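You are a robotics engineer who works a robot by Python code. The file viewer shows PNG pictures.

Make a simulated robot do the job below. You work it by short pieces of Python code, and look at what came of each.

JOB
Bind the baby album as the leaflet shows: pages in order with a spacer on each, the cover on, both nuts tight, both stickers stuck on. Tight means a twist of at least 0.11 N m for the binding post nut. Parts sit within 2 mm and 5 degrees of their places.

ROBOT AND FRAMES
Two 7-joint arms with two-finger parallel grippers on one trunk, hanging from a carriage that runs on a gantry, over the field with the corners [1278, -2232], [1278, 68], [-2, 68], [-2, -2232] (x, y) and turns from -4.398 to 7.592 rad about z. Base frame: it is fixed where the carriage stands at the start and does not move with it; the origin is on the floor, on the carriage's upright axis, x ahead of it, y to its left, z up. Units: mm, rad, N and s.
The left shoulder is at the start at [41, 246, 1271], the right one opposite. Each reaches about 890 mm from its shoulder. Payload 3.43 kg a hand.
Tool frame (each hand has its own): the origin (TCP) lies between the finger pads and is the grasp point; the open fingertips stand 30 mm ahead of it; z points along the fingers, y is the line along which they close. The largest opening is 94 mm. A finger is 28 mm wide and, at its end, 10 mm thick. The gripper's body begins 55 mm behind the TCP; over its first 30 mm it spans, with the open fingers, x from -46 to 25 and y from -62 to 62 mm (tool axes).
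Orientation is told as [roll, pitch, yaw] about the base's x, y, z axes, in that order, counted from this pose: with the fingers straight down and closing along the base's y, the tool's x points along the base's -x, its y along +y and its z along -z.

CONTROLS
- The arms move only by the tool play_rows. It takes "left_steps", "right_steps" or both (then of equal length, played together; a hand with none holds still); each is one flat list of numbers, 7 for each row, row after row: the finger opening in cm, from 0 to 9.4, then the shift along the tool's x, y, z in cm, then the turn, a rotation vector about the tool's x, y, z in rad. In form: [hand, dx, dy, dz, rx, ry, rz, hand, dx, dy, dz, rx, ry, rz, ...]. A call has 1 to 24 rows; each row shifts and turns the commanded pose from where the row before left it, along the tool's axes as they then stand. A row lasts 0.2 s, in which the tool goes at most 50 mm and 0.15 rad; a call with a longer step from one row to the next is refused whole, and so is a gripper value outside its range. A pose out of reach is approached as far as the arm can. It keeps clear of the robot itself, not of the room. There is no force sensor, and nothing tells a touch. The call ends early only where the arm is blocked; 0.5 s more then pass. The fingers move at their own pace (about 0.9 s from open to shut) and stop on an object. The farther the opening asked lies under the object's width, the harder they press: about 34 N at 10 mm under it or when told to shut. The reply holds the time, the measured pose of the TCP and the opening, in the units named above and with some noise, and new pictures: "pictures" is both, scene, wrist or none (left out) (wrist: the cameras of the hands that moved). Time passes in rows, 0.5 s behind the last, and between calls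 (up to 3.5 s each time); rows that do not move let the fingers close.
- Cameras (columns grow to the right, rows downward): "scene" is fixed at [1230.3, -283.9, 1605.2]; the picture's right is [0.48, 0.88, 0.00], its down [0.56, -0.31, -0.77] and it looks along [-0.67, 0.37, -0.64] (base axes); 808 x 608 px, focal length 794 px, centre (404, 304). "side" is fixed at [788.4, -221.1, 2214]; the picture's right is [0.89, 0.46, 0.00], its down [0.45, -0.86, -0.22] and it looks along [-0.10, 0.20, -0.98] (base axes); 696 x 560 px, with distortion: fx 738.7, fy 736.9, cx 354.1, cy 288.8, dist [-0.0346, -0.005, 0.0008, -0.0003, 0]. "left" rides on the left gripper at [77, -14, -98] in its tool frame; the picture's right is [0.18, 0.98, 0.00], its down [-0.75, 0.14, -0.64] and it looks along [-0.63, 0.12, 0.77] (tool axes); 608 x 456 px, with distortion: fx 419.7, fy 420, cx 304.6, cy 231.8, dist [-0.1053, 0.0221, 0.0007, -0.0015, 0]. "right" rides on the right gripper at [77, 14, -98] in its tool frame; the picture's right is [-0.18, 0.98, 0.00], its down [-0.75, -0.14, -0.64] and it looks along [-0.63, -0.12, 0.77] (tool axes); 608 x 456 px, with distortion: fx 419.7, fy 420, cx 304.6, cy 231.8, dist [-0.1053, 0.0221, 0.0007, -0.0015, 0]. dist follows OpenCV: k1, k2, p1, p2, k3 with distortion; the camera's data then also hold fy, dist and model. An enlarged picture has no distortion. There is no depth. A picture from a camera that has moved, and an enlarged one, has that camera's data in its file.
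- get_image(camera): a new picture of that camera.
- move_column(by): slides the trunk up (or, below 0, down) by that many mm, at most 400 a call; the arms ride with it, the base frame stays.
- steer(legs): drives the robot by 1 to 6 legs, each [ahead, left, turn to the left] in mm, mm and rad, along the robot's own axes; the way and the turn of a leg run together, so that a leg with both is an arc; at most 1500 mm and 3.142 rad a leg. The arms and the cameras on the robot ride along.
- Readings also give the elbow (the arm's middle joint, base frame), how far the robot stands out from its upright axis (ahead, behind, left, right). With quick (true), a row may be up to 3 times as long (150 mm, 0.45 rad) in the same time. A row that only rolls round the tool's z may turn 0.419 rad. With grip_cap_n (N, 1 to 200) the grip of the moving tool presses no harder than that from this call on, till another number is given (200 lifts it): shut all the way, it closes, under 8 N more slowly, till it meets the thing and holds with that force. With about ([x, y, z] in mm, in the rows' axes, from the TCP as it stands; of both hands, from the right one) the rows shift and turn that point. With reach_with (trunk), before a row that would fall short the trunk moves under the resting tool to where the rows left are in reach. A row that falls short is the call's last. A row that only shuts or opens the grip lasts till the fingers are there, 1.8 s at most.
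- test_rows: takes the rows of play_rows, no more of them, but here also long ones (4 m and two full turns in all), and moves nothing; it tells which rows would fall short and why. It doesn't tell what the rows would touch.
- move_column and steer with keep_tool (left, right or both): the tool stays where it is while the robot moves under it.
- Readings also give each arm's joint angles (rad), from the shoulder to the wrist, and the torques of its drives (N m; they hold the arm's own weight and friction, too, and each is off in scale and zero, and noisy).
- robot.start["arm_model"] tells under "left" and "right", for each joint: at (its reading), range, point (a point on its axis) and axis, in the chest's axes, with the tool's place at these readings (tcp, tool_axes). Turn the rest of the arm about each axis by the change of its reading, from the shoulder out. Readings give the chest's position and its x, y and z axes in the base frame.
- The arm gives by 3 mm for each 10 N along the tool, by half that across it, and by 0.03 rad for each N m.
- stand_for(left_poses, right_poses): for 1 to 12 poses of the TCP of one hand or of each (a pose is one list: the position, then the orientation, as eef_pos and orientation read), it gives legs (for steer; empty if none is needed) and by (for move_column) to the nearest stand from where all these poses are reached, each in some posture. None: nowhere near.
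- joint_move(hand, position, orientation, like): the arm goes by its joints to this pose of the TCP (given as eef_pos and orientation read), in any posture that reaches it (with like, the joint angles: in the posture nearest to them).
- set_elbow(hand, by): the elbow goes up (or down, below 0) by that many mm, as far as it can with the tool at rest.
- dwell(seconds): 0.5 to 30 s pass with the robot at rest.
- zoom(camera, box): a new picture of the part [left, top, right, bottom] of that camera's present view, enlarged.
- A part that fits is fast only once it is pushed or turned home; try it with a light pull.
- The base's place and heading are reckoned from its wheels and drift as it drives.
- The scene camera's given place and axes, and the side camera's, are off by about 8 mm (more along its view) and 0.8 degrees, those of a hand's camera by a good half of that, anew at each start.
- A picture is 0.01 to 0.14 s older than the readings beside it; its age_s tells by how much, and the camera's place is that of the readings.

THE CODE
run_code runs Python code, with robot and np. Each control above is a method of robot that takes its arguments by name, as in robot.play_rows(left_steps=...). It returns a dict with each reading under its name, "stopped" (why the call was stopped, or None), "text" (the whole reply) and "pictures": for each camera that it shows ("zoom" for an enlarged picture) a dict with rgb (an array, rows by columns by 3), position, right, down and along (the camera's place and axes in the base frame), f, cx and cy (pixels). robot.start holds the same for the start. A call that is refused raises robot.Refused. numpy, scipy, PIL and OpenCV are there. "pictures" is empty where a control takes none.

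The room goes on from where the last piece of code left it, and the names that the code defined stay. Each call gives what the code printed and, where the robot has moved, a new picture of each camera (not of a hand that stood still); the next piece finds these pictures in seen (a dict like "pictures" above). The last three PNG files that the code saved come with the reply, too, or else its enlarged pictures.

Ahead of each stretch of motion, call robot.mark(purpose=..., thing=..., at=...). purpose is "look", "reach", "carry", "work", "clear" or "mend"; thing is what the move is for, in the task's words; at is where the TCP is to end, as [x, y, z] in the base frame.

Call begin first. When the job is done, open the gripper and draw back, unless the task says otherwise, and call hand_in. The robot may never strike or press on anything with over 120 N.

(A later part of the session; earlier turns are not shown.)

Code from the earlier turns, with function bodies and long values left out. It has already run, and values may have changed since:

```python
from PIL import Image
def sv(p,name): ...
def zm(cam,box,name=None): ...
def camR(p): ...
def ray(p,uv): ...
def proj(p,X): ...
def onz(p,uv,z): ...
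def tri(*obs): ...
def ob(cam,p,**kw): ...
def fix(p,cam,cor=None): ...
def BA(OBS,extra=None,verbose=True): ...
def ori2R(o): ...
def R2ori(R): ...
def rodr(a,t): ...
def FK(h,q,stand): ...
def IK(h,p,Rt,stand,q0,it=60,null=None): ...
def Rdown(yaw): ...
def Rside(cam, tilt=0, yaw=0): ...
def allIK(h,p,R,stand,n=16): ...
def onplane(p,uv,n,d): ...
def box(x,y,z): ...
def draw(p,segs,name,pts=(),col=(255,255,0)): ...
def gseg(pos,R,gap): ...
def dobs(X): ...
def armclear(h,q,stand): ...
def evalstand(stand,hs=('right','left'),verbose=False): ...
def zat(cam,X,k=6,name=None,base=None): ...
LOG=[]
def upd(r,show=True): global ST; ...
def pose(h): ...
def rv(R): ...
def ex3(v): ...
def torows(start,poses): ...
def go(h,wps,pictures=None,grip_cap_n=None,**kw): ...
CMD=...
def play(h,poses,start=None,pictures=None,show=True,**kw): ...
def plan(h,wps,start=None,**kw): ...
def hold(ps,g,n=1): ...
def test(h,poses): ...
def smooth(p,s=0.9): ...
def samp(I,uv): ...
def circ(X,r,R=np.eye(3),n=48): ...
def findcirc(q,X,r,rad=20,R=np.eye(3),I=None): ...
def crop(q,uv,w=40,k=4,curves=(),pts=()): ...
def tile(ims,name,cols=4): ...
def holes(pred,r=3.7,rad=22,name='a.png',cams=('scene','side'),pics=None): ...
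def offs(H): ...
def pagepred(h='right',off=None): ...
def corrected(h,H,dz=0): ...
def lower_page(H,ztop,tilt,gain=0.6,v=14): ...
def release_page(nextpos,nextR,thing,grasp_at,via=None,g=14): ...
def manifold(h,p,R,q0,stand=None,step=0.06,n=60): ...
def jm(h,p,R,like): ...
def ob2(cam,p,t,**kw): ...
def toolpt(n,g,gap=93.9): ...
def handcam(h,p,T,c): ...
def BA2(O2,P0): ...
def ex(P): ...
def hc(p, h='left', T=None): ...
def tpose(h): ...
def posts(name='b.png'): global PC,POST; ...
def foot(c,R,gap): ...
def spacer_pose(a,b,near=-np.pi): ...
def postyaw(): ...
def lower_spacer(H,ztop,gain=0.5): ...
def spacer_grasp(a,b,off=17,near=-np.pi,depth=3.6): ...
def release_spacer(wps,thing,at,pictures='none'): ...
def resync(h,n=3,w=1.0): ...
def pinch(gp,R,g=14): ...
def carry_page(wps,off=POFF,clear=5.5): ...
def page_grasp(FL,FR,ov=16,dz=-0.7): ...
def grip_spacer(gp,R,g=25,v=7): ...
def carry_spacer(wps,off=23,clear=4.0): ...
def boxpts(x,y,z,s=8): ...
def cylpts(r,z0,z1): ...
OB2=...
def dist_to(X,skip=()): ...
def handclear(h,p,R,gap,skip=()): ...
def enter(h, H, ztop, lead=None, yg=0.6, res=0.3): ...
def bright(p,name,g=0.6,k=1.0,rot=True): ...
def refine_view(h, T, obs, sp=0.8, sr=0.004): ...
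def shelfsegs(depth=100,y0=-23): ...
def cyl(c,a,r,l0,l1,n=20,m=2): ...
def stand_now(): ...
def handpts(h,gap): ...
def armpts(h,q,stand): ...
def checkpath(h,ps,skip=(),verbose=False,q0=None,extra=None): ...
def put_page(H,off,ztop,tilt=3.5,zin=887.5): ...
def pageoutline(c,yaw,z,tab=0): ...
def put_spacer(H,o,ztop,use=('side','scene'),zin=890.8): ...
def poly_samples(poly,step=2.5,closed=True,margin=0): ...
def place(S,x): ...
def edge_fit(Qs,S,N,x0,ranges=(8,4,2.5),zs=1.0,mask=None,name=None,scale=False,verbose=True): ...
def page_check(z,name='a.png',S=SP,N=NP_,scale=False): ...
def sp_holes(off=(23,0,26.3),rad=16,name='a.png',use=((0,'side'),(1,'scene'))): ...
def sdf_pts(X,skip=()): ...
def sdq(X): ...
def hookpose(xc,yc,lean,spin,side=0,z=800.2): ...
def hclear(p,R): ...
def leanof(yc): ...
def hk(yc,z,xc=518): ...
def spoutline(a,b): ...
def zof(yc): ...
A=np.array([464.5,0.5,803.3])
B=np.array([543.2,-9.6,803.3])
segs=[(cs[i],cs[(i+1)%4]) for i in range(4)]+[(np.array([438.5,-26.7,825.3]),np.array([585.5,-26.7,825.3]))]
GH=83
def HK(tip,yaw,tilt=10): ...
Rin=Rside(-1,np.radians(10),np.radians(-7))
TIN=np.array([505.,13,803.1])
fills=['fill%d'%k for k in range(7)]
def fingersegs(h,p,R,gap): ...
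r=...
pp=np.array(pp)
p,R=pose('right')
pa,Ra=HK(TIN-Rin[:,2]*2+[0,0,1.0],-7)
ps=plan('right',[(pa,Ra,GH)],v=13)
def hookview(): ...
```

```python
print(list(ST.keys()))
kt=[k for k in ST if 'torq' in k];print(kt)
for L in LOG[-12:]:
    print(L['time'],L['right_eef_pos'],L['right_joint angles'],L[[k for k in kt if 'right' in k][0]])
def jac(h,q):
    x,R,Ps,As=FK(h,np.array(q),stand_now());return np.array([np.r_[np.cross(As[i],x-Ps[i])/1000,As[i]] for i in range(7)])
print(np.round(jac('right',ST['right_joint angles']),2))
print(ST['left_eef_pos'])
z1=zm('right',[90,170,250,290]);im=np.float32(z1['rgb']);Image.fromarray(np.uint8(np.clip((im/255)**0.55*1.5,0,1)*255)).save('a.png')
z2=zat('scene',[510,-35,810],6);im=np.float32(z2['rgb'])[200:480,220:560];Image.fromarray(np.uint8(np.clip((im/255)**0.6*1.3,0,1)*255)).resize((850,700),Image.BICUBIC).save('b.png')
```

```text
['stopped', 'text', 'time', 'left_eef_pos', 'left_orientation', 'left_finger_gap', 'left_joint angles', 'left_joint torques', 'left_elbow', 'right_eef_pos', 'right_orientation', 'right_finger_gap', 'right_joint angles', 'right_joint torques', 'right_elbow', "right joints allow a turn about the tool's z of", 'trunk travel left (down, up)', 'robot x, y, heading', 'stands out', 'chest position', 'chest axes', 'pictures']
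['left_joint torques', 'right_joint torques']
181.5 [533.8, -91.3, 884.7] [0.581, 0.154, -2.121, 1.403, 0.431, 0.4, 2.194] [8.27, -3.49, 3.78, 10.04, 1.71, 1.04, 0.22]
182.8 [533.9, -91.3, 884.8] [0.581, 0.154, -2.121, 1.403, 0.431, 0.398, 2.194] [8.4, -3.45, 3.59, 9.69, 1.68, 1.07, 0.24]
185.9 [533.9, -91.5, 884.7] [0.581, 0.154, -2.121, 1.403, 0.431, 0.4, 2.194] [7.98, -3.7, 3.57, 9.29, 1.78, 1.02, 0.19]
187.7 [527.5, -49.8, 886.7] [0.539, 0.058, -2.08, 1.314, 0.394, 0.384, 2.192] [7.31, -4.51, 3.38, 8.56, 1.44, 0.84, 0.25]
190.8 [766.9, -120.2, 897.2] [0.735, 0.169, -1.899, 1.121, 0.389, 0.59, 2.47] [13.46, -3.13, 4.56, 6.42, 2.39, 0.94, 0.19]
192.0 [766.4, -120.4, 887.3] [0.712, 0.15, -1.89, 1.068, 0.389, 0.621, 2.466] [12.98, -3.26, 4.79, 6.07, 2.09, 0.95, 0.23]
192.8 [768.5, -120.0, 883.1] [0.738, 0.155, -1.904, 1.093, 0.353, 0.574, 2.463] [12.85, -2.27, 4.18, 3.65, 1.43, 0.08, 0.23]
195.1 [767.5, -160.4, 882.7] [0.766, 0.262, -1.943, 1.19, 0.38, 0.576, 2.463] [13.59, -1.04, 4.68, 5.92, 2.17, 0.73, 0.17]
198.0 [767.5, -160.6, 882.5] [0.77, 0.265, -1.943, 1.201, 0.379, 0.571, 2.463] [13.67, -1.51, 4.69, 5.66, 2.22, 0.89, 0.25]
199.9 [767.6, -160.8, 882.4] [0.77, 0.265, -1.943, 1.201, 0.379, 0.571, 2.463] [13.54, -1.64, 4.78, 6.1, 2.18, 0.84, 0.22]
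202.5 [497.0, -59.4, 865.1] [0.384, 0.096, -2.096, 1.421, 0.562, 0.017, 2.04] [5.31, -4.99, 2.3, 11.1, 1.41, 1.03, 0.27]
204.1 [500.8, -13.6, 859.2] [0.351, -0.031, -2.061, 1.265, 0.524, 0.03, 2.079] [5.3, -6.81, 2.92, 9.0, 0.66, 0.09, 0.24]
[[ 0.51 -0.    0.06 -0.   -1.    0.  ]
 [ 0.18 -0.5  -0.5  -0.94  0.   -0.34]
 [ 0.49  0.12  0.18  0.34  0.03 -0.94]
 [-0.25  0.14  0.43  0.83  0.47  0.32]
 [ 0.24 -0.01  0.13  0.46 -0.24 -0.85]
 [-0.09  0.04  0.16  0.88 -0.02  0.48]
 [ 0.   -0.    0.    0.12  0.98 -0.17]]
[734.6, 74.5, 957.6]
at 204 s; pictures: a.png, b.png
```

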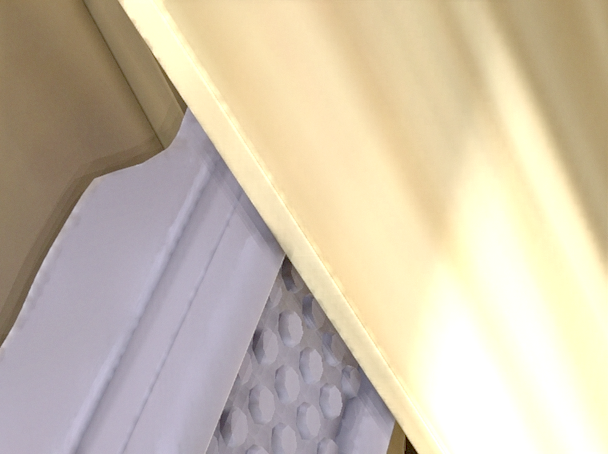

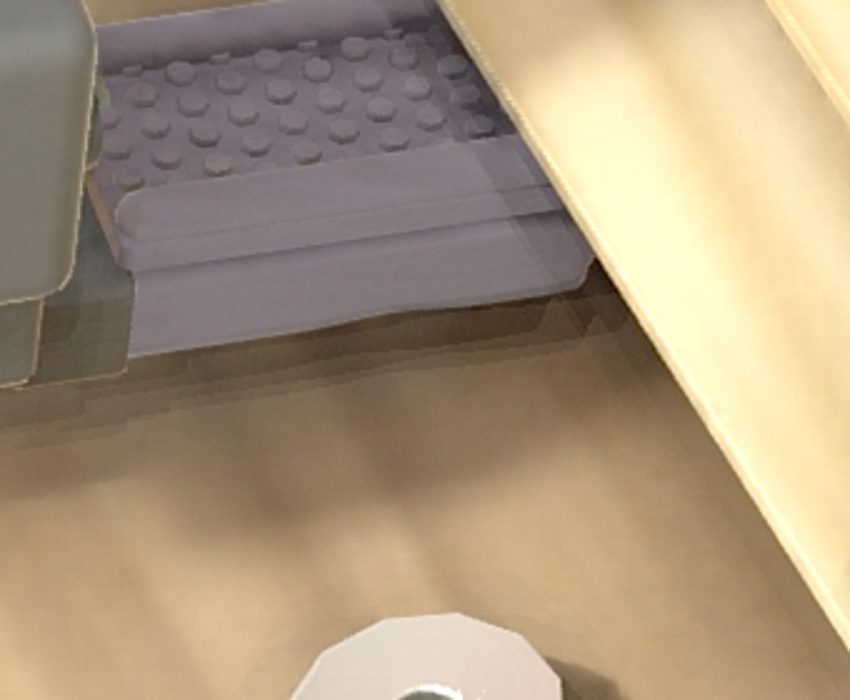

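```python
def HK2(tip,yaw,roll=0,tilt=10):
    R=Rside(-1,np.radians(tilt),np.radians(yaw));R=R@rodr([0,0,1],np.radians(roll));return np.array(tip,float)-R@[0,-(GH/2+10),30],R
T0=CMD['right'][0]+CMD['right'][1]@[0,-(GH/2+10),30];print(T0)
w1=HK2(T0+[0,-6,-0.6],-3,-1.5);w2=HK2(T0+[-1,-31,-0.7],7,-2)
print(w2[1][:,0])
robot.mark(purpose='work',thing='spacer',at=[float(x) for x in w2[0].round()])
ps=plan('right',[(w1[0],w1[1],GH),(w2[0],w2[1],GH)],v=7,blend=2)
play('right',ps,pictures='none');print(ST['right_joint torques'])
p,R=pose('right');print('tip',p+R@[0,-(GH/2+10),30])
q1=fix(zat('scene',[510,-30,810],6,'a.png'),'scene');q2=fix(zat('side',[510,-30,810],6,'b.png'),'side')
```

```text
[504.76  11.05 804.45]
[-0.99 -0.13 -0.03]
right t 205.8 rows 7 pos [506.3 -41.  859.9] err [ 1.81 -0.37  0.26] rot err deg [ 0.4  -0.04 -0.06] gap 82.8 q [0.517, 0.033, -2.1, 1.342, 0.34, 0.164, 2.121] elbow [598.4, -528.4, 1072.2] chest [403.2, -298.6, 1373.9]
[7.01, -4.59, 2.93, 7.67, 0.9, 0.55, 0.25]
tip [505.63 -19.94 804.15]
at 206 s; pictures: scene, right, side, a.png, b.png
```

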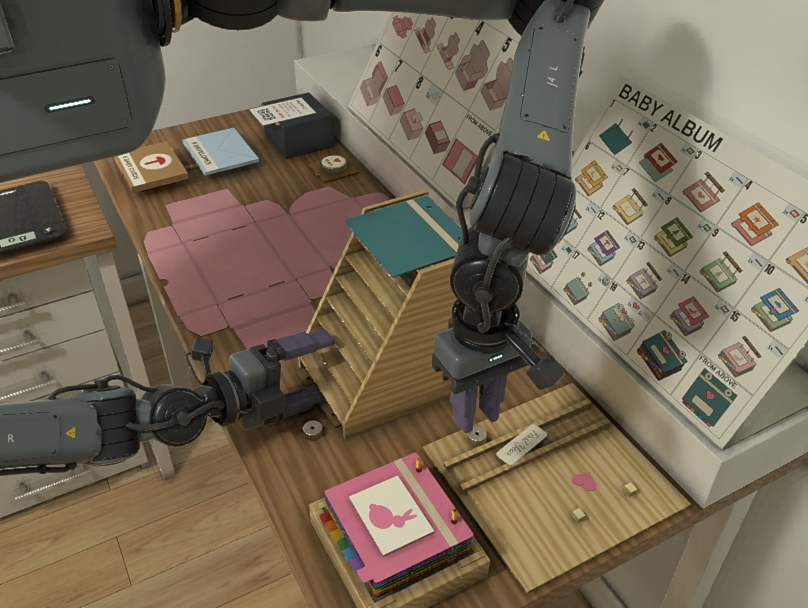

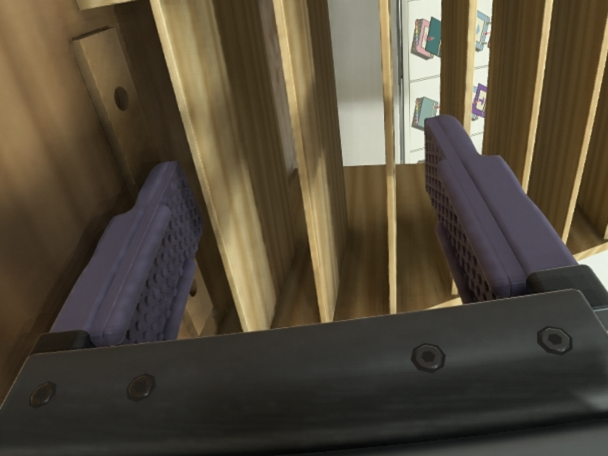

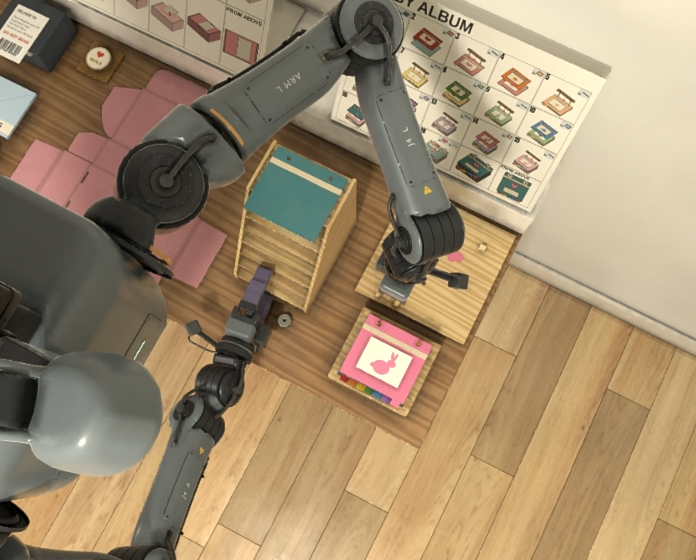

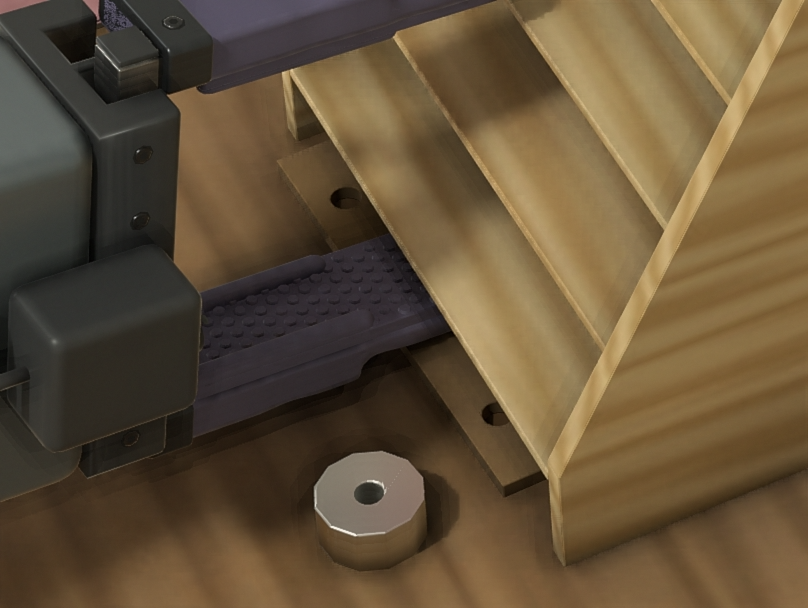

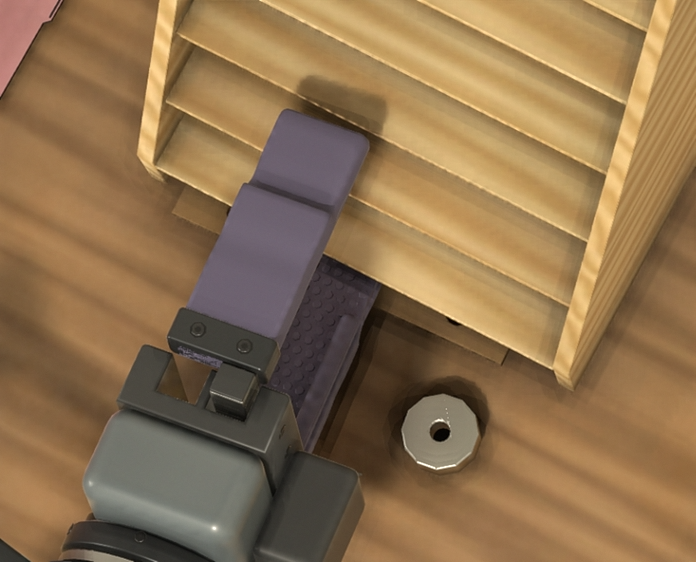

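```python
a=onz(q1,(345,198),803.3);b=onz(q1,(497,414),803.3);print(a,b,np.linalg.norm(a-b),np.degrees(np.arctan2(*(b-a)[[1,0]])))
print(onz(q1,(277,161),803.3),onz(q1,(505,485),803.3),onz(q2,(172,213),803.3),onz(q2,(502,361),803.3))
print(tri((q1,(369,492)),(q2,(440,431))))
```

```text
[466.04 -26.08 803.3 ] [545.91 -22.89 803.3 ] 79.93054427828476 2.2887425776276915
[446.78 -35.58 803.3 ] [566.1  -30.21 803.3 ] [446.85 -35.68 803.3 ] [566.14 -29.7  803.3 ]
(array([560.6 , -60.3 , 811.86]), [0.1, 0.1])
at 206 s; pictures: none, as the robot has not moved
```

```python
T0=CMD['right'][0]+CMD['right'][1]@[0,-(GH/2+10),30];print(T0)
w=[HK2(T0+[-1,-13,-0.4],11,-2),HK2(T0+[-19,-20,-0.4],12,-1),HK2(T0+[-27,-39,-0.4],12,0)]
robot.mark(purpose='work',thing='spacer',at=[float(x) for x in w[-1][0].round()])
ps=plan('right',[(a,b,GH) for a,b in w],v=9,blend=3)
checkpath('right',ps,skip=fills+['table'])
play('right',ps,pictures='none');print(ST['right_joint torques'])
p,R=pose('right');print('tip',p+R@[0,-(GH/2+10),30])
q1=fix(zat('scene',[495,-50,810],6,'a.png'),'scene');q2=fix(zat('side',[495,-50,810],6,'b.png'),'side')
```

```text
[503.76 -19.95 803.75]
margin 0.42 q end [ 0.56  0.12 -2.15  1.45  0.31  0.19  2.12] {'tips': (6.6, 'shelf0', 0), 'fingers': (21.6, 'nut2', 1), 'body': (30.2, 'nut2', 0), 'flange': (82.3, 'nut2', 0), 'camera': (118.0, 'wallL0', 0), 'bracket': (125.1, 'nut2', 0), 'j6': (138.2, 'nut2', 0), 'j5': (197.9, 'jig', 1), 'fore': (212.2, 'album', 1), 'elbow': (393.1, 'album', 0)}
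right t 207.9 rows 8 pos [481.3 -78.1 858.3] err [ 0.26  1.01 -0.97] rot err deg [ 0.49 -0.19 -0.08] gap 82.6 q [0.552, 0.11, -2.154, 1.438, 0.321, 0.199, 2.119] elbow [606.0, -559.8, 1074.1] chest [403.1, -298.4, 1374.1]
[6.74, -2.43, 1.92, 7.73, 0.42, 0.33, 0.21]
tip [477.23 -57.46 802.53]
at 208 s; pictures: scene, right, side, a.png, b.png
```

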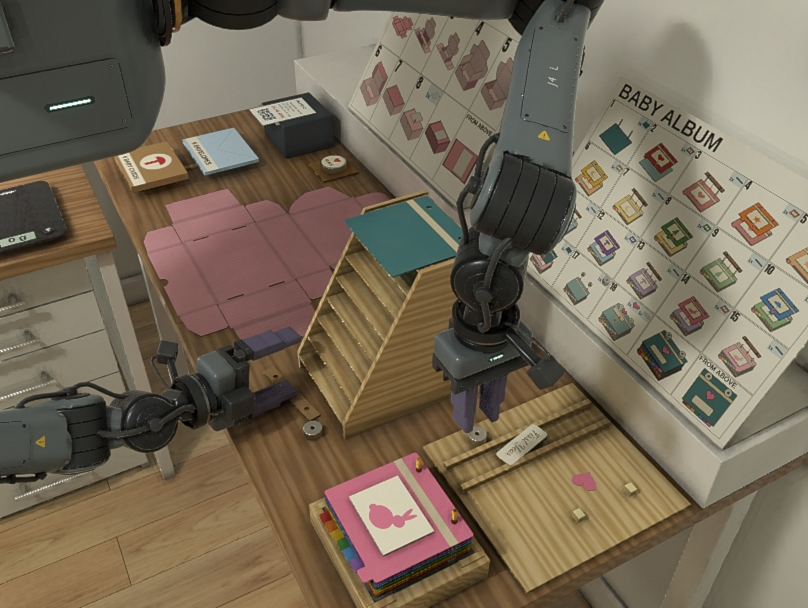

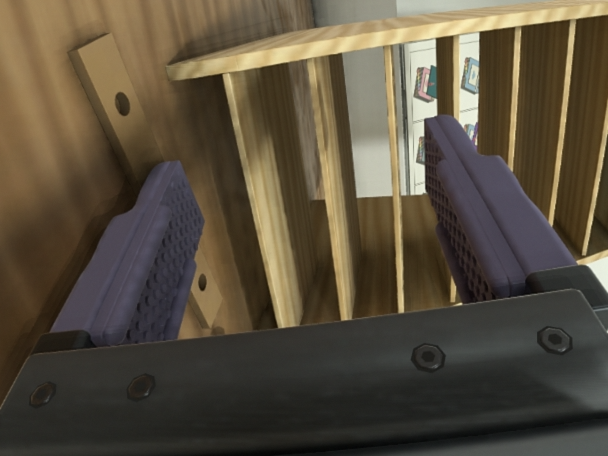

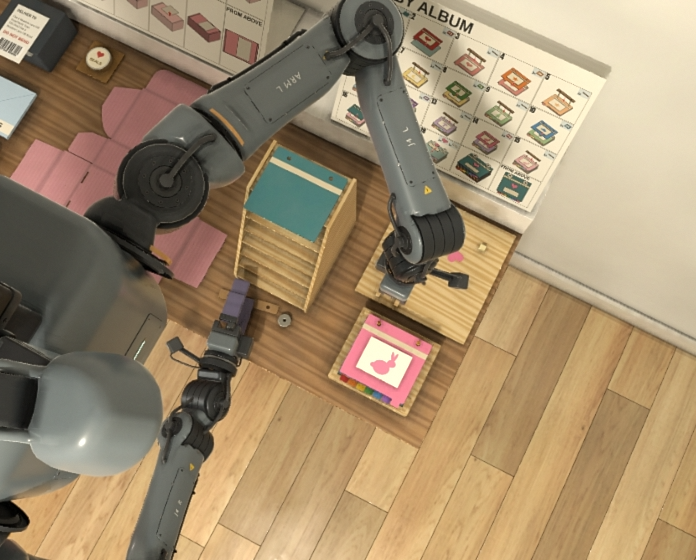

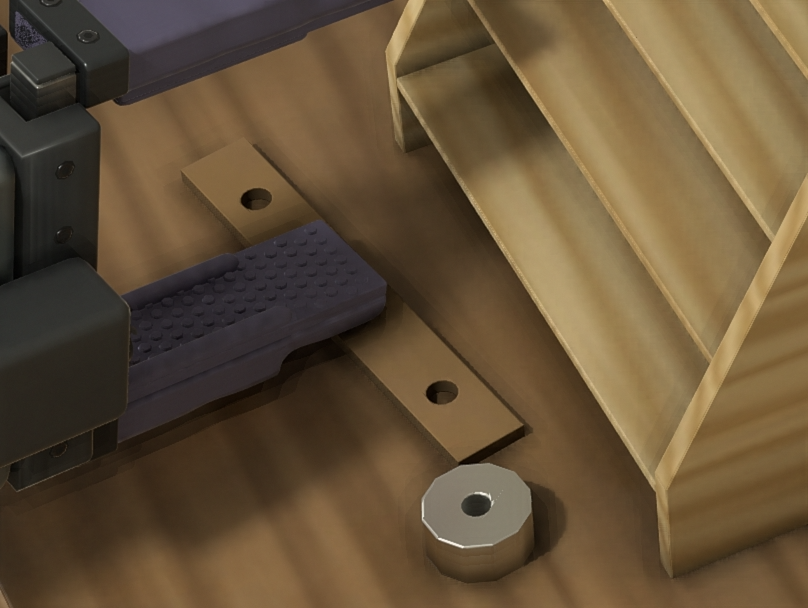

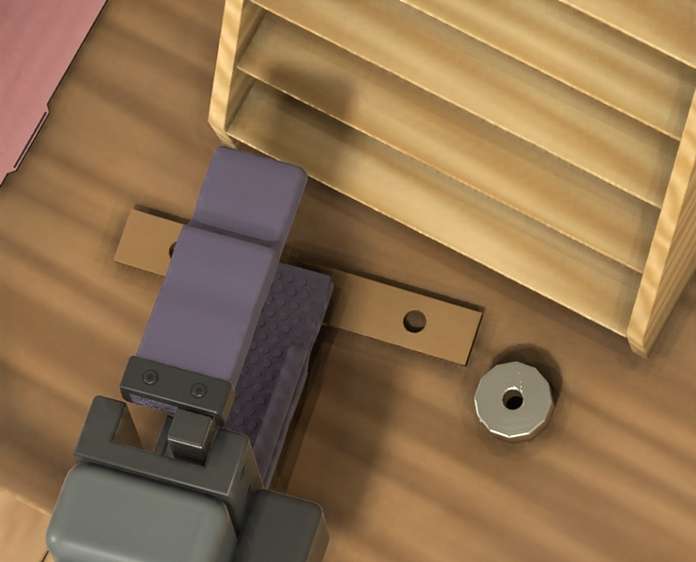

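```python
a=onz(q1,(256,198.5),803.3);b=onz(q1,(442,392),803.3);print(a,b,np.linalg.norm(a-b),np.degrees(np.arctan2(*(b-a)[[1,0]])),tri((q1,(442,392)),(q2,(414.5,321))))
SA,SB=a,b
gp,Rg=spacer_grasp(SA,SB);print(gp)
ps=plan('left',[(np.array([730,-30,965.]),Rdown(-np.pi+0.05),25),(np.array([600,-90,950.]),Rg,25),(gp+[0,-6,50],Rg,25),(gp+[0,0,16],Rg,25,22)],v=42,blend=25)
print(test('left',ps));checkpath('left',ps,verbose=True)
q1=fix(zat('scene',[513,112,1038],6,'a.png'),'scene');q2=fix(zat('side',[513,112,1038],5,'b.png'),'side')
```

```text
[440.19 -66.02 803.3 ] [518.76 -51.39 803.3 ] 79.91279367883817 10.544850489878531 (array([519.03, -51.42, 803.6 ]), [0.1, 0.1])
[496.19 -55.59 829.7 ]
every row is in reach
0 [735.  65. 956.] [ 1.16  1.29 -1.63  2.09 -1.22 -0.32 -0.82] 0.0 ('tips', (52.4, 'album'))
1 [733.  36. 959.] [ 1.16  1.23 -1.63  2.13 -1.26 -0.35 -0.7 ] 0.0 ('tips', (48.7, 'album'))
2 [731.  -4. 963.] [ 1.17  1.13 -1.62  2.16 -1.31 -0.37 -0.54] 0.0 ('tips', (52.6, 'album'))
3 [715. -35. 963.] [ 1.16  1.06 -1.63  2.22 -1.35 -0.41 -0.38] 0.0 ('tips', (53.1, 'album'))
4 [680. -53. 959.] [ 1.13  1.03 -1.66  2.31 -1.36 -0.49 -0.22] 0.0 ('tips', (49.4, 'album'))
5 [643. -70. 955.] [ 1.09  0.98 -1.7   2.39 -1.39 -0.57 -0.06] 0.0 ('tips', (60.1, 'album'))
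6 [607. -84. 949.] [ 1.04  0.92 -1.75  2.45 -1.42 -0.67  0.12] 0.0 ('tips', (67.1, 'wallR3'))
7 [573. -83. 932.] [ 0.96  0.93 -1.81  2.46 -1.38 -0.8   0.12] 0.0 ('tips', (54.1, 'wallR2'))
8 [540. -74. 910.] [ 0.85  0.99 -1.86  2.44 -1.23 -0.93 -0.03] 0.0 ('tips', (44.8, 'shelf1'))
9 [509. -65. 887.] [ 0.73  1.07 -1.91  2.41 -0.96 -1.03 -0.32] 0.0 ('tips', (29.1, 'shelf1'))
10 [496. -59. 866.] [ 0.67  1.12 -1.96  2.36 -0.68 -1.06 -0.59] 0.0 ('tips', (13.1, 'shelf0'))
11 [496. -56. 851.] [ 0.66  1.11 -1.98  2.31 -0.58 -1.04 -0.69] 0.0 ('tips', (5.2, 'shelf0'))
12 [496. -56. 846.] [ 0.65  1.11 -1.99  2.3  -0.55 -1.03 -0.71] 0.0 ('tips', (4.1, 'shelf0'))
margin 0.05 q end [ 0.65  1.11 -1.99  2.3  -0.55 -1.03 -0.71] {'tips': (4.1, 'shelf0', 12), 'fingers': (14.7, 'shelf1', 12), 'body': (17.3, 'shelf2', 12), 'flange': (51.3, 'shelf3', 12), 'camera': (28.8, 'wallR5', 12), 'bracket': (47.6, 'wallR6', 12), 'j6': (54.2, 'cover', 12), 'j5': (8.5, 'cover', 12), 'fore': (19.5, 'cover', 12), 'elbow': (114.5, 'wallR13', 8)}
at 208 s; pictures: scene, side, a.png, b.png
```

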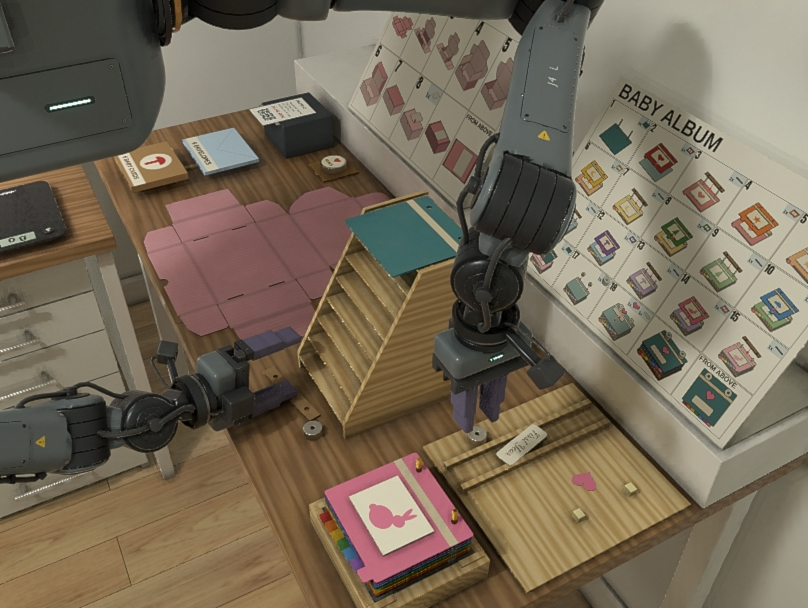

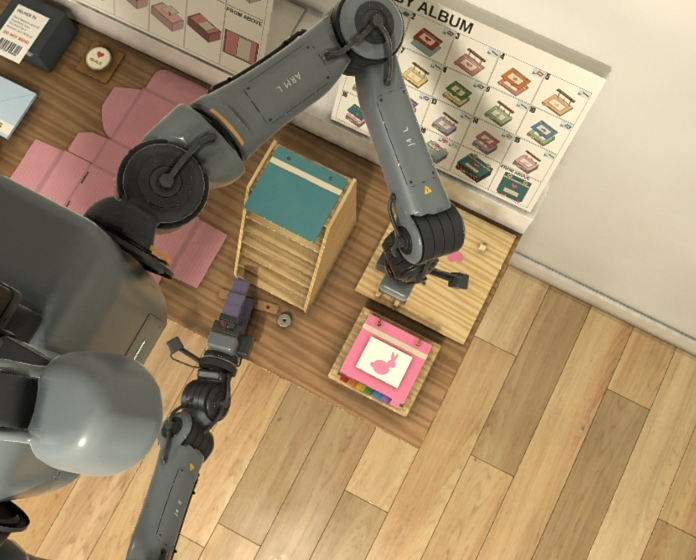

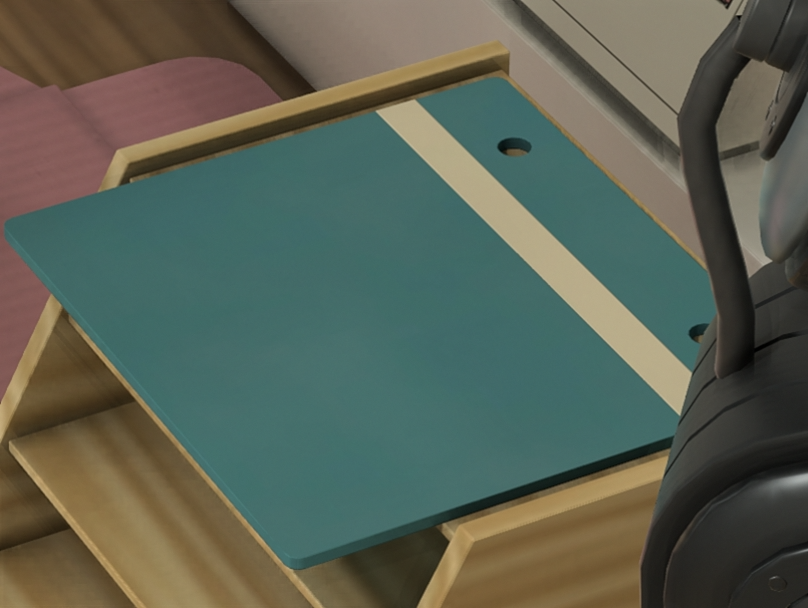

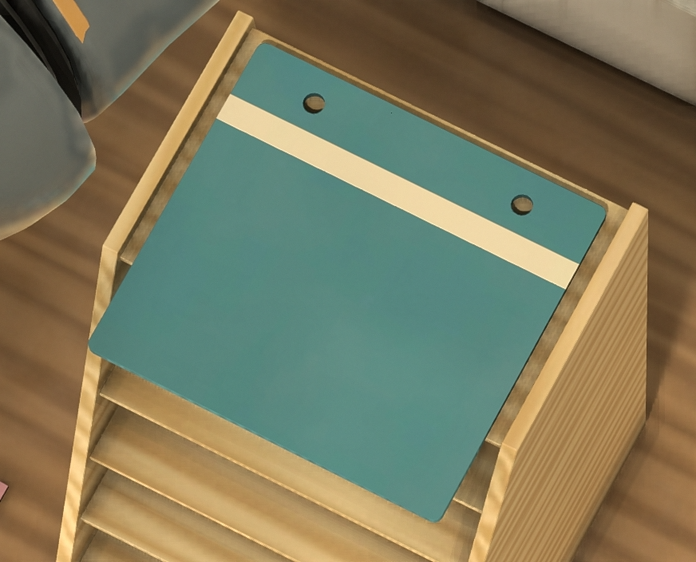

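```python
print(tri((q1,(514,147)),(q2,(314,103))), tri((q1,(467,530)),(q2,(506,449))),tri((q1,(120,151)),(q2,(107,246))),tri((q1,(501,43)),(q2,(245,13))))
print({k:v for k,v in OB2.items() if k in('wallR13','wallR12','wallL13')})
print(robot.start['arm_model']['left'].keys() if hasattr(robot.start['arm_model']['left'],'keys') else '')
for dy in (-12,-22,-32):
    g2=gp+[0,dy,0]
    ps=plan('left',[(np.array([725,-40,950.]),Rdown(-np.pi+0.05),25),(np.array([630,-95,915.]),Rg,25),(g2+[8,-4,42],Rg,25),(g2+[0,0,16],Rg,25,22),(g2,Rg,25,7)],v=42,blend=22)
    print(dy,test('left',ps));checkpath('left',ps,skip=['cover','table'])
```

```text
(array([ 472.74,  162.08, 1038.42]), [0.1, 0.1]) (array([ 588.39,   83.68, 1040.11]), [0.8, 0.8]) (array([ 435.56,   84.45, 1039.94]), [0.1, 0.1]) (array([ 436.63,  179.57, 1039.92]), [0.2, 0.2])
{'wallR12': ((585.5, 69, 1010), (590.5, 181, 1025)), 'wallL13': ((433, 77, 1025), (438.5, 181, 1040)), 'wallR13': ((585.5, 77, 1025), (590.5, 181, 1040))}
dict_keys(['at', 'range', 'point', 'axis', 'slides', 'tcp', 'tool_axes'])
-12 every row is in reach
margin 0.15 q end [ 0.66  1.04 -2.02  2.24 -0.53 -1.04 -0.68] {'tips': (16.1, 'shelf0', 12), 'fingers': (12.9, 'shelf0', 14), 'body': (20.3, 'shelf2', 13), 'flange': (52.5, 'shelf3', 14), 'camera': (31.6, 'wallR4', 14), 'bracket': (50.7, 'wallR5', 14), 'j6': (75.6, 'shelf5', 14), 'j5': (42.0, 'shelf6', 14), 'fore': (28.2, 'shelf7', 14), 'elbow': (106.3, 'wallR13', 8)}
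-22 every row is in reach
margin 0.15 q end [ 0.67  0.99 -2.02  2.24 -0.59 -1.05 -0.61] {'tips': (26.1, 'shelf0', 12), 'fingers': (22.1, 'shelf0', 14), 'body': (30.3, 'shelf2', 13), 'flange': (61.8, 'shelf3', 14), 'camera': (40.1, 'wallR4', 14), 'bracket': (59.5, 'wallR4', 14), 'j6': (84.4, 'shelf4', 14), 'j5': (52.1, 'shelf6', 14), 'fore': (30.1, 'shelf7', 14), 'elbow': (100.1, 'wallR13', 8)}
-32 every row is in reach
margin 0.15 q end [ 0.69  0.94 -2.02  2.23 -0.65 -1.06 -0.52] {'tips': (27.5, 'album', 4), 'fingers': (31.8, 'shelf0', 14), 'body': (38.4, 'shelf1', 14), 'flange': (71.3, 'shelf3', 14), 'camera': (48.9, 'wallR3', 14), 'bracket': (67.6, 'wallR4', 14), 'j6': (92.4, 'shelf4', 14), 'j5': (63.5, 'wallR11', 14), 'fore': (38.3, 'shelf7', 14), 'elbow': (88.9, 'wallR13', 9)}
at 208 s; pictures: scene, side
```

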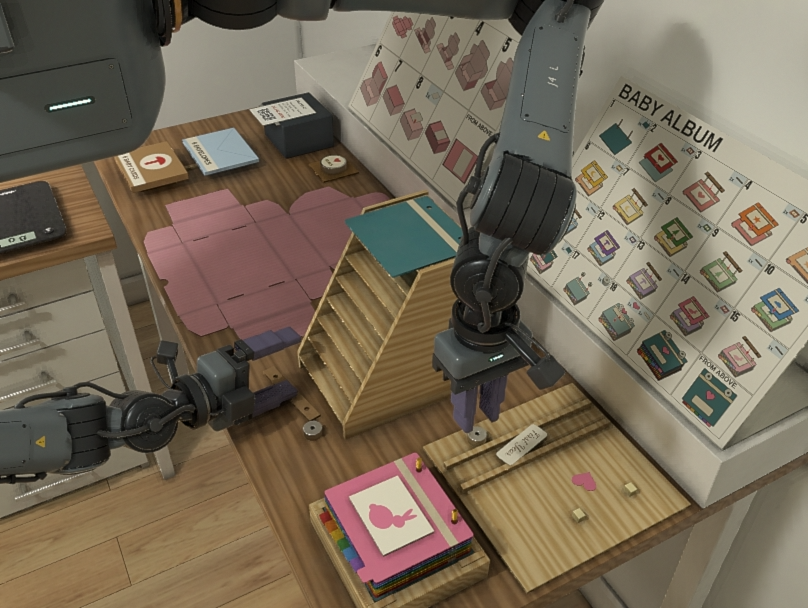

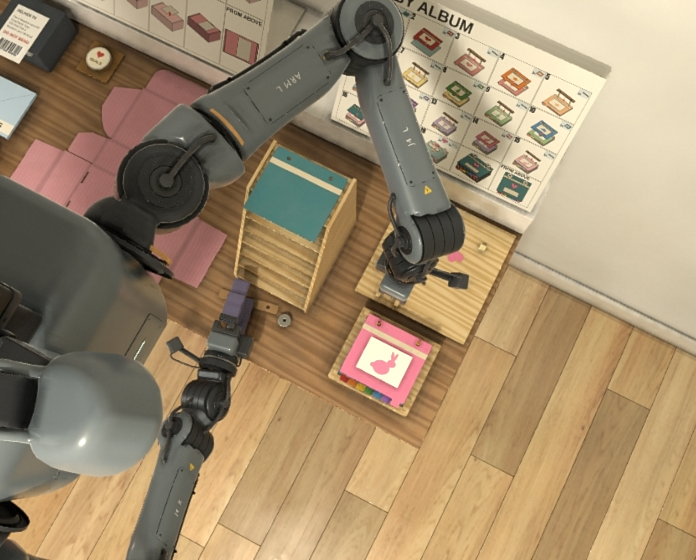

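```python
CHL=np.array([472.74,162.08,1038.4]);CHR=onz(q2,(522,204.5),1038.4);print(CHR)
for nm,uv in [('stripL',(231,94)),('stripL2',(217,119)),('stripR',(579,264)),('stripR2',(566,288)),('left',(130,272)),('right',(500,409)),('front',(160,388)),('front2',(380,495)),('back',(350,79)),('back2',(550,176))]:
    print(nm,onz(q2,uv,1038.4)-(CHL+CHR)/2)
FL,FR=np.array([447.3,50.8,1038.4]),np.array([578.6,50.3,1038.4])
CUR='cover';gpc,Rc,yw=page_grasp(FL,FR,ov=17,dz=-1.5);gpc[0]=(CHL[0]+CHR[0])/2-0.4;print(gpc,np.degrees(yw))
T0=CMD['right'][0]+CMD['right'][1]@[0,-(GH/2+10),30]
w=HK2(T0+[0,-28,0.2],12,0)
robot.mark(purpose='work',thing='spacer',at=[float(x) for x in w[0].round()])
ps=plan('right',[(w[0],w[1],GH)],v=12,blend=3)
play('right',ps,pictures='none')
p,R=CMD['right']
robot.mark(purpose='reach',thing='cover',at=[float(x) for x in gpc.round()])
ps=plan('right',[(p+[0,0,25],R,GH,30),(np.array([505,-70,990.]),Rside(-1,0.04,0.04),16),(gpc+[0,-52,-1],Rc,16),(gpc+[0,-32,0],Rc,16,24)],v=44,blend=22)
ps=[(a,b,GH if i<2 else 16) for i,(a,b,g) in enumerate(ps)]
print(test('right',ps));checkpath('right',[(a,b,GH if i<5 else 30) for i,(a,b,g) in enumerate(ps)],skip=['table'])
play('right',ps,pictures='none')
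p,R=tpose('right');g=ST['right_finger_gap']
cs=[FL,FR,FR+[0,123,0],FL+[0,123,0]];cseg=[(cs[i],cs[(i+1)%4]) for i in range(4)]
q1=fix(zat('scene',[513,60,1038],6),'scene');draw(q1,fingersegs('right',p,R,g)+cseg,'a.png')
qh=hc(zm('right',[180,0,440,260]),'right',(p,R));draw(qh,[(FL,FR),(FL-[0,0,3],FR-[0,0,3])],'b.png')
```

```text
[ 552.58  162.15 1038.4 ]
stripL [-66.55 -10.02   0.  ]
stripL2 [-66.44 -20.15   0.  ]
stripR [66.81 -9.98  0.  ]
stripR2 [ 66.85 -19.53   0.  ]
left [-66.16 -81.66   0.  ]
right [ 66.9  -67.35   0.  ]
front [ -37.47 -112.86    0.  ]
front2 [  45.37 -112.02    0.  ]
back [-33.13  13.32   0.  ]
back2 [43.61 13.43  0.  ]
[ 512.26   37.05 1036.9 ] -0.21818546290462626
right t 209.1 rows 5 pos [ 479.4 -106.   859.2] err [-1.64  1.11 -0.27] rot err deg [ 0.59 -0.11 -0.08] gap 82.6 q [0.578, 0.173, -2.192, 1.501, 0.354, 0.206, 2.11] elbow [612.5, -579.1, 1080.6] chest [403.1, -298.4, 1373.8]
every row is in reach
margin 0.38 q end [ 0.59  0.01 -2.    1.73  0.43 -0.13  2.09] {'tips': (19.7, 'cover', 7), 'fingers': (48.6, 'cover', 7), 'body': (95.4, 'nut2', 0), 'flange': (142.3, 'nut2', 0), 'camera': (135.3, 'cover', 7), 'bracket': (154.4, 'cover', 7), 'j6': (187.8, 'wallL5', 7), 'j5': (212.8, 'album', 7), 'fore': (232.7, 'album', 7), 'elbow': (392.9, 'album', 7)}
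right t 211.1 rows 8 pos [ 513.5    4.4 1036.2] err [ 1.24 -0.65 -0.7 ] rot err deg [-0.05  0.11 -0.18] gap 15.7 q [0.588, 0.016, -2.002, 1.731, 0.435, -0.133, 2.094] elbow [621.4, -521.4, 1084.7] chest [403.0, -298.7, 1374.0]
at 211 s; pictures: scene, right, side, a.png, b.png
```

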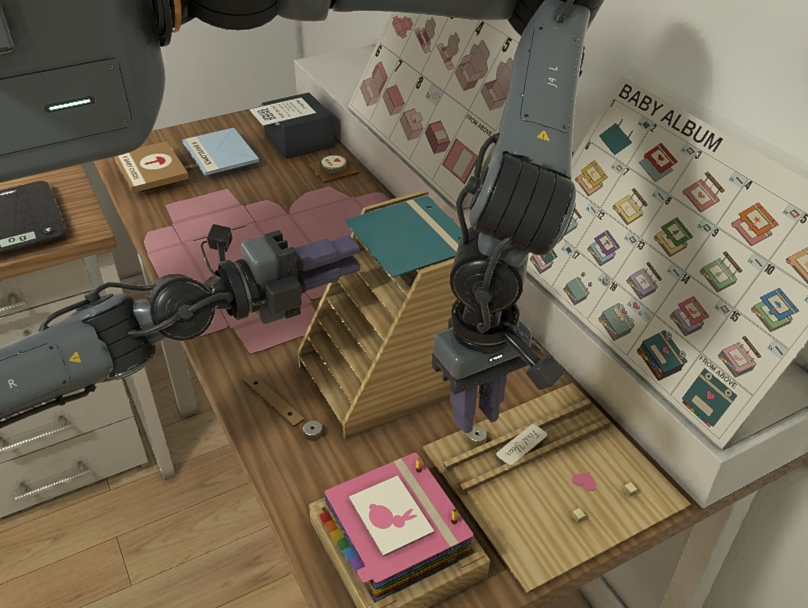

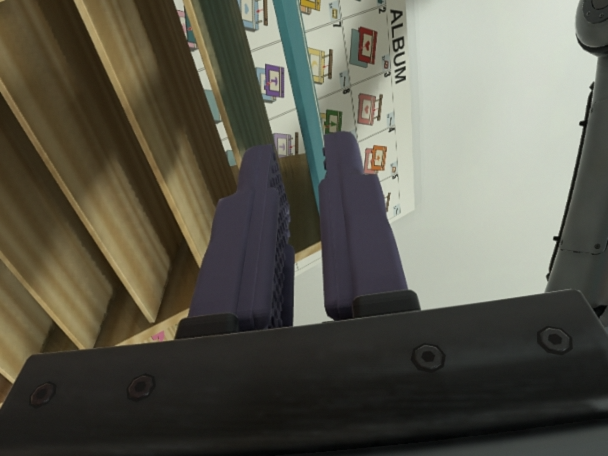

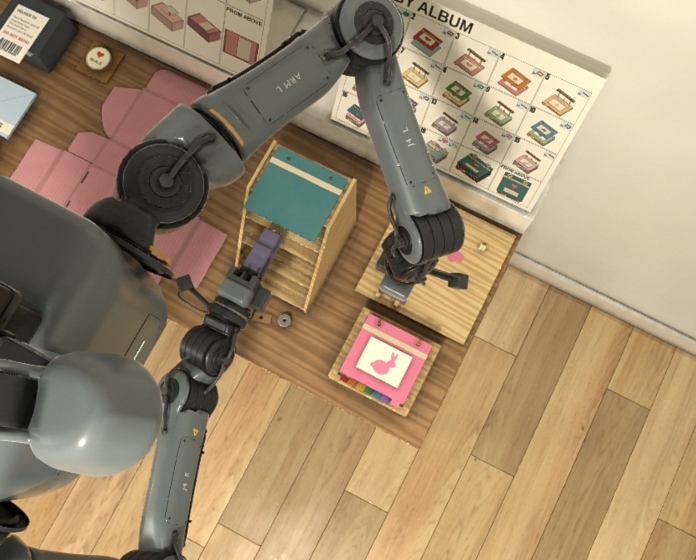

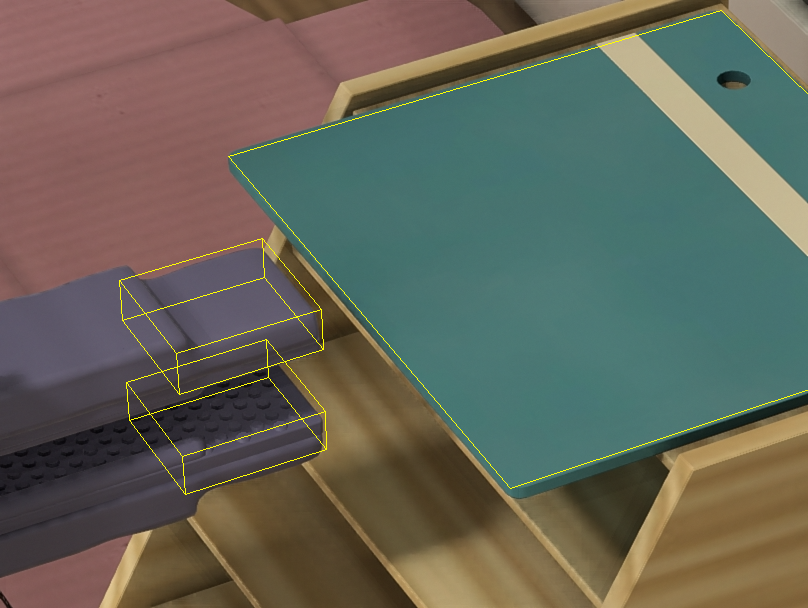

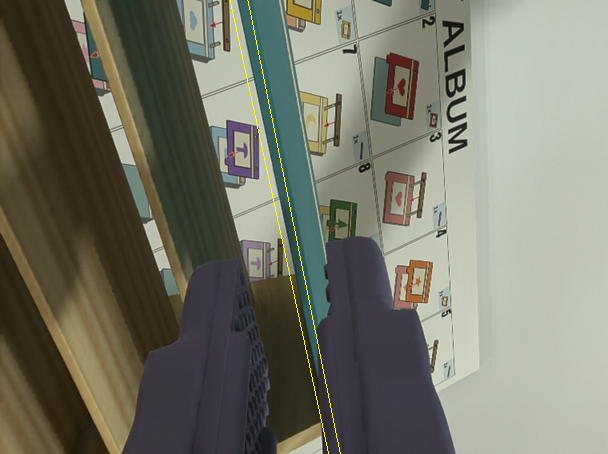

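```python
pinch(gpc+[-0.5,0,1.0],Rc,16)
print('gap',ST['right_finger_gap'])
p,R=CMD['right']
W=np.array([745,-305,925.]);Rj=Rside(-1,0,postyaw())
ps=plan('right',[(p+[0,-2,10],R,0,14),(p+[10,-140,14],R,0),(np.array([640,-260,990.]),Rj,0),(W,Rj,0)],v=42,blend=22)
print(test('right',ps))
cov=np.array([[x,y,z] for x in (-67,0,67) for y in (-1.5,1.5) for z in (13,75,139)],float)
checkpath('right',ps[2:],skip=['cover'],extra=cov)
ps_c=ps
qh=zm('right',[180,0,440,260],'b.png')
```

```text
right t 212.8 rows 4 pos [ 511.2   36.5 1038.2] err [-0.56 -0.55  0.3 ] rot err deg [ 0.07  0.06 -0.18] gap 2.0 q [0.559, -0.066, -1.97, 1.637, 0.403, -0.129, 2.105] elbow [611.6, -492.8, 1083.0] chest [403.1, -298.7, 1374.0]
gap 2.0
every row is in reach
margin 0.46 q end [ 0.83  0.66 -2.    1.53  0.44  0.7   2.42] {'tips': (57.4, 'shelf6', 0), 'fingers': (83.7, 'shelf6', 0), 'body': (114.9, 'shelf4', 0), 'flange': (164.9, 'shelf4', 0), 'camera': (160.1, 'wallL9', 0), 'bracket': (181.0, 'wallL8', 0), 'j6': (198.9, 'table', 0), 'j5': (203.5, 'table', 0), 'fore': (230.3, 'table', 0), 'elbow': (407.6, 'album', 0), 'load': (8.3, 'wallR13', 0)}
at 213 s; pictures: scene, right, side, b.png
```

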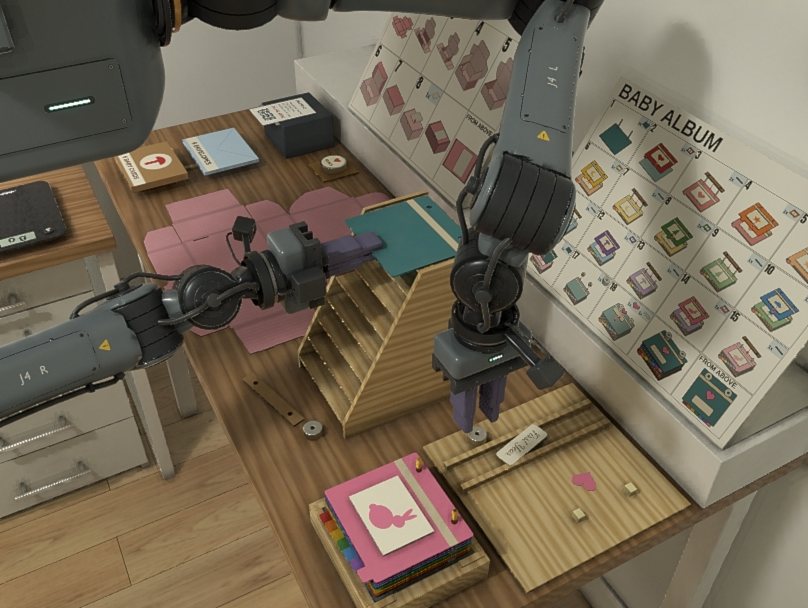

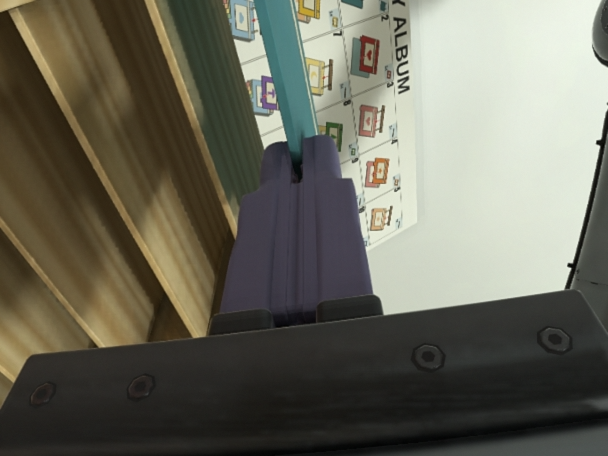

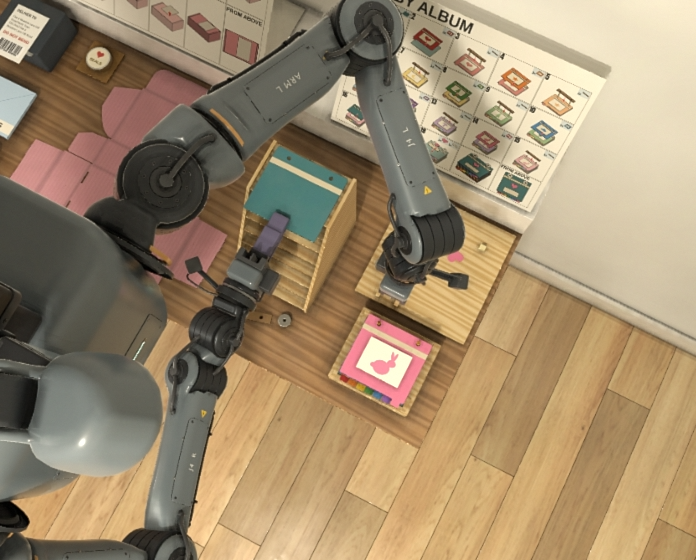

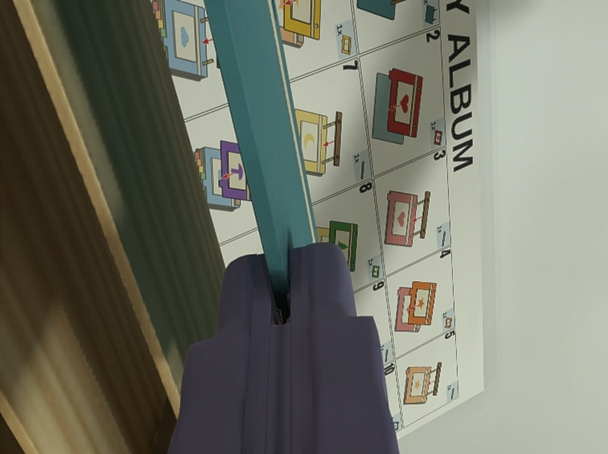

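```python
robot.mark(purpose='carry',thing='cover',at=[745,-305,925])
play('right',ps_c,pictures='none')
OB2.pop('cover')
H=holes([SA+[0,-27,0],SB+[0,-27,0]],rad=22,name='a.png');print(H,np.linalg.norm(H[0]-H[1]))
SA,SB=H.copy();SA[2]=SB[2]=803.35
Hc=holes(pagepred(off=np.array([0,1.2,125.5])),name='b.png');p,R=CMD['right'];print('cover holes in tool',(Hc-p)@R)
```

```text
right t 216.2 rows 15 pos [ 744.9 -306.4  922.4] err [-0.1 -1.4 -2.6] rot err deg [-0.16 -0.    0.18] gap 1.9 q [0.838, 0.653, -2.016, 1.522, 0.457, 0.703, 2.433] elbow [647.1, -732.4, 1172.8] chest [403.0, -298.7, 1373.9]
  hole [439.53 -95.67 803.63] [0.1, 0.1] [np.float64(7.5), np.float64(8.0)]
  hole [516.77 -75.1  803.74] [0.1, 0.1] [np.float64(7.7), np.float64(8.2)]
[[439.53 -95.67 803.63]
 [516.77 -75.1  803.74]] 79.93731396391688
  hole [ 703.68 -180.    924.4 ] [0.1, 0.1] [np.float64(5.6), np.float64(5.1)]
  hole [ 783.52 -179.27  924.5 ] [0.1, 0.1] [np.float64(5.5), np.float64(4.7)]
cover holes in tool [[ 41.34  -0.6  124.99]
 [-38.5   -0.5  125.73]]
at 216 s; pictures: scene, right, side, a.png, b.png
```

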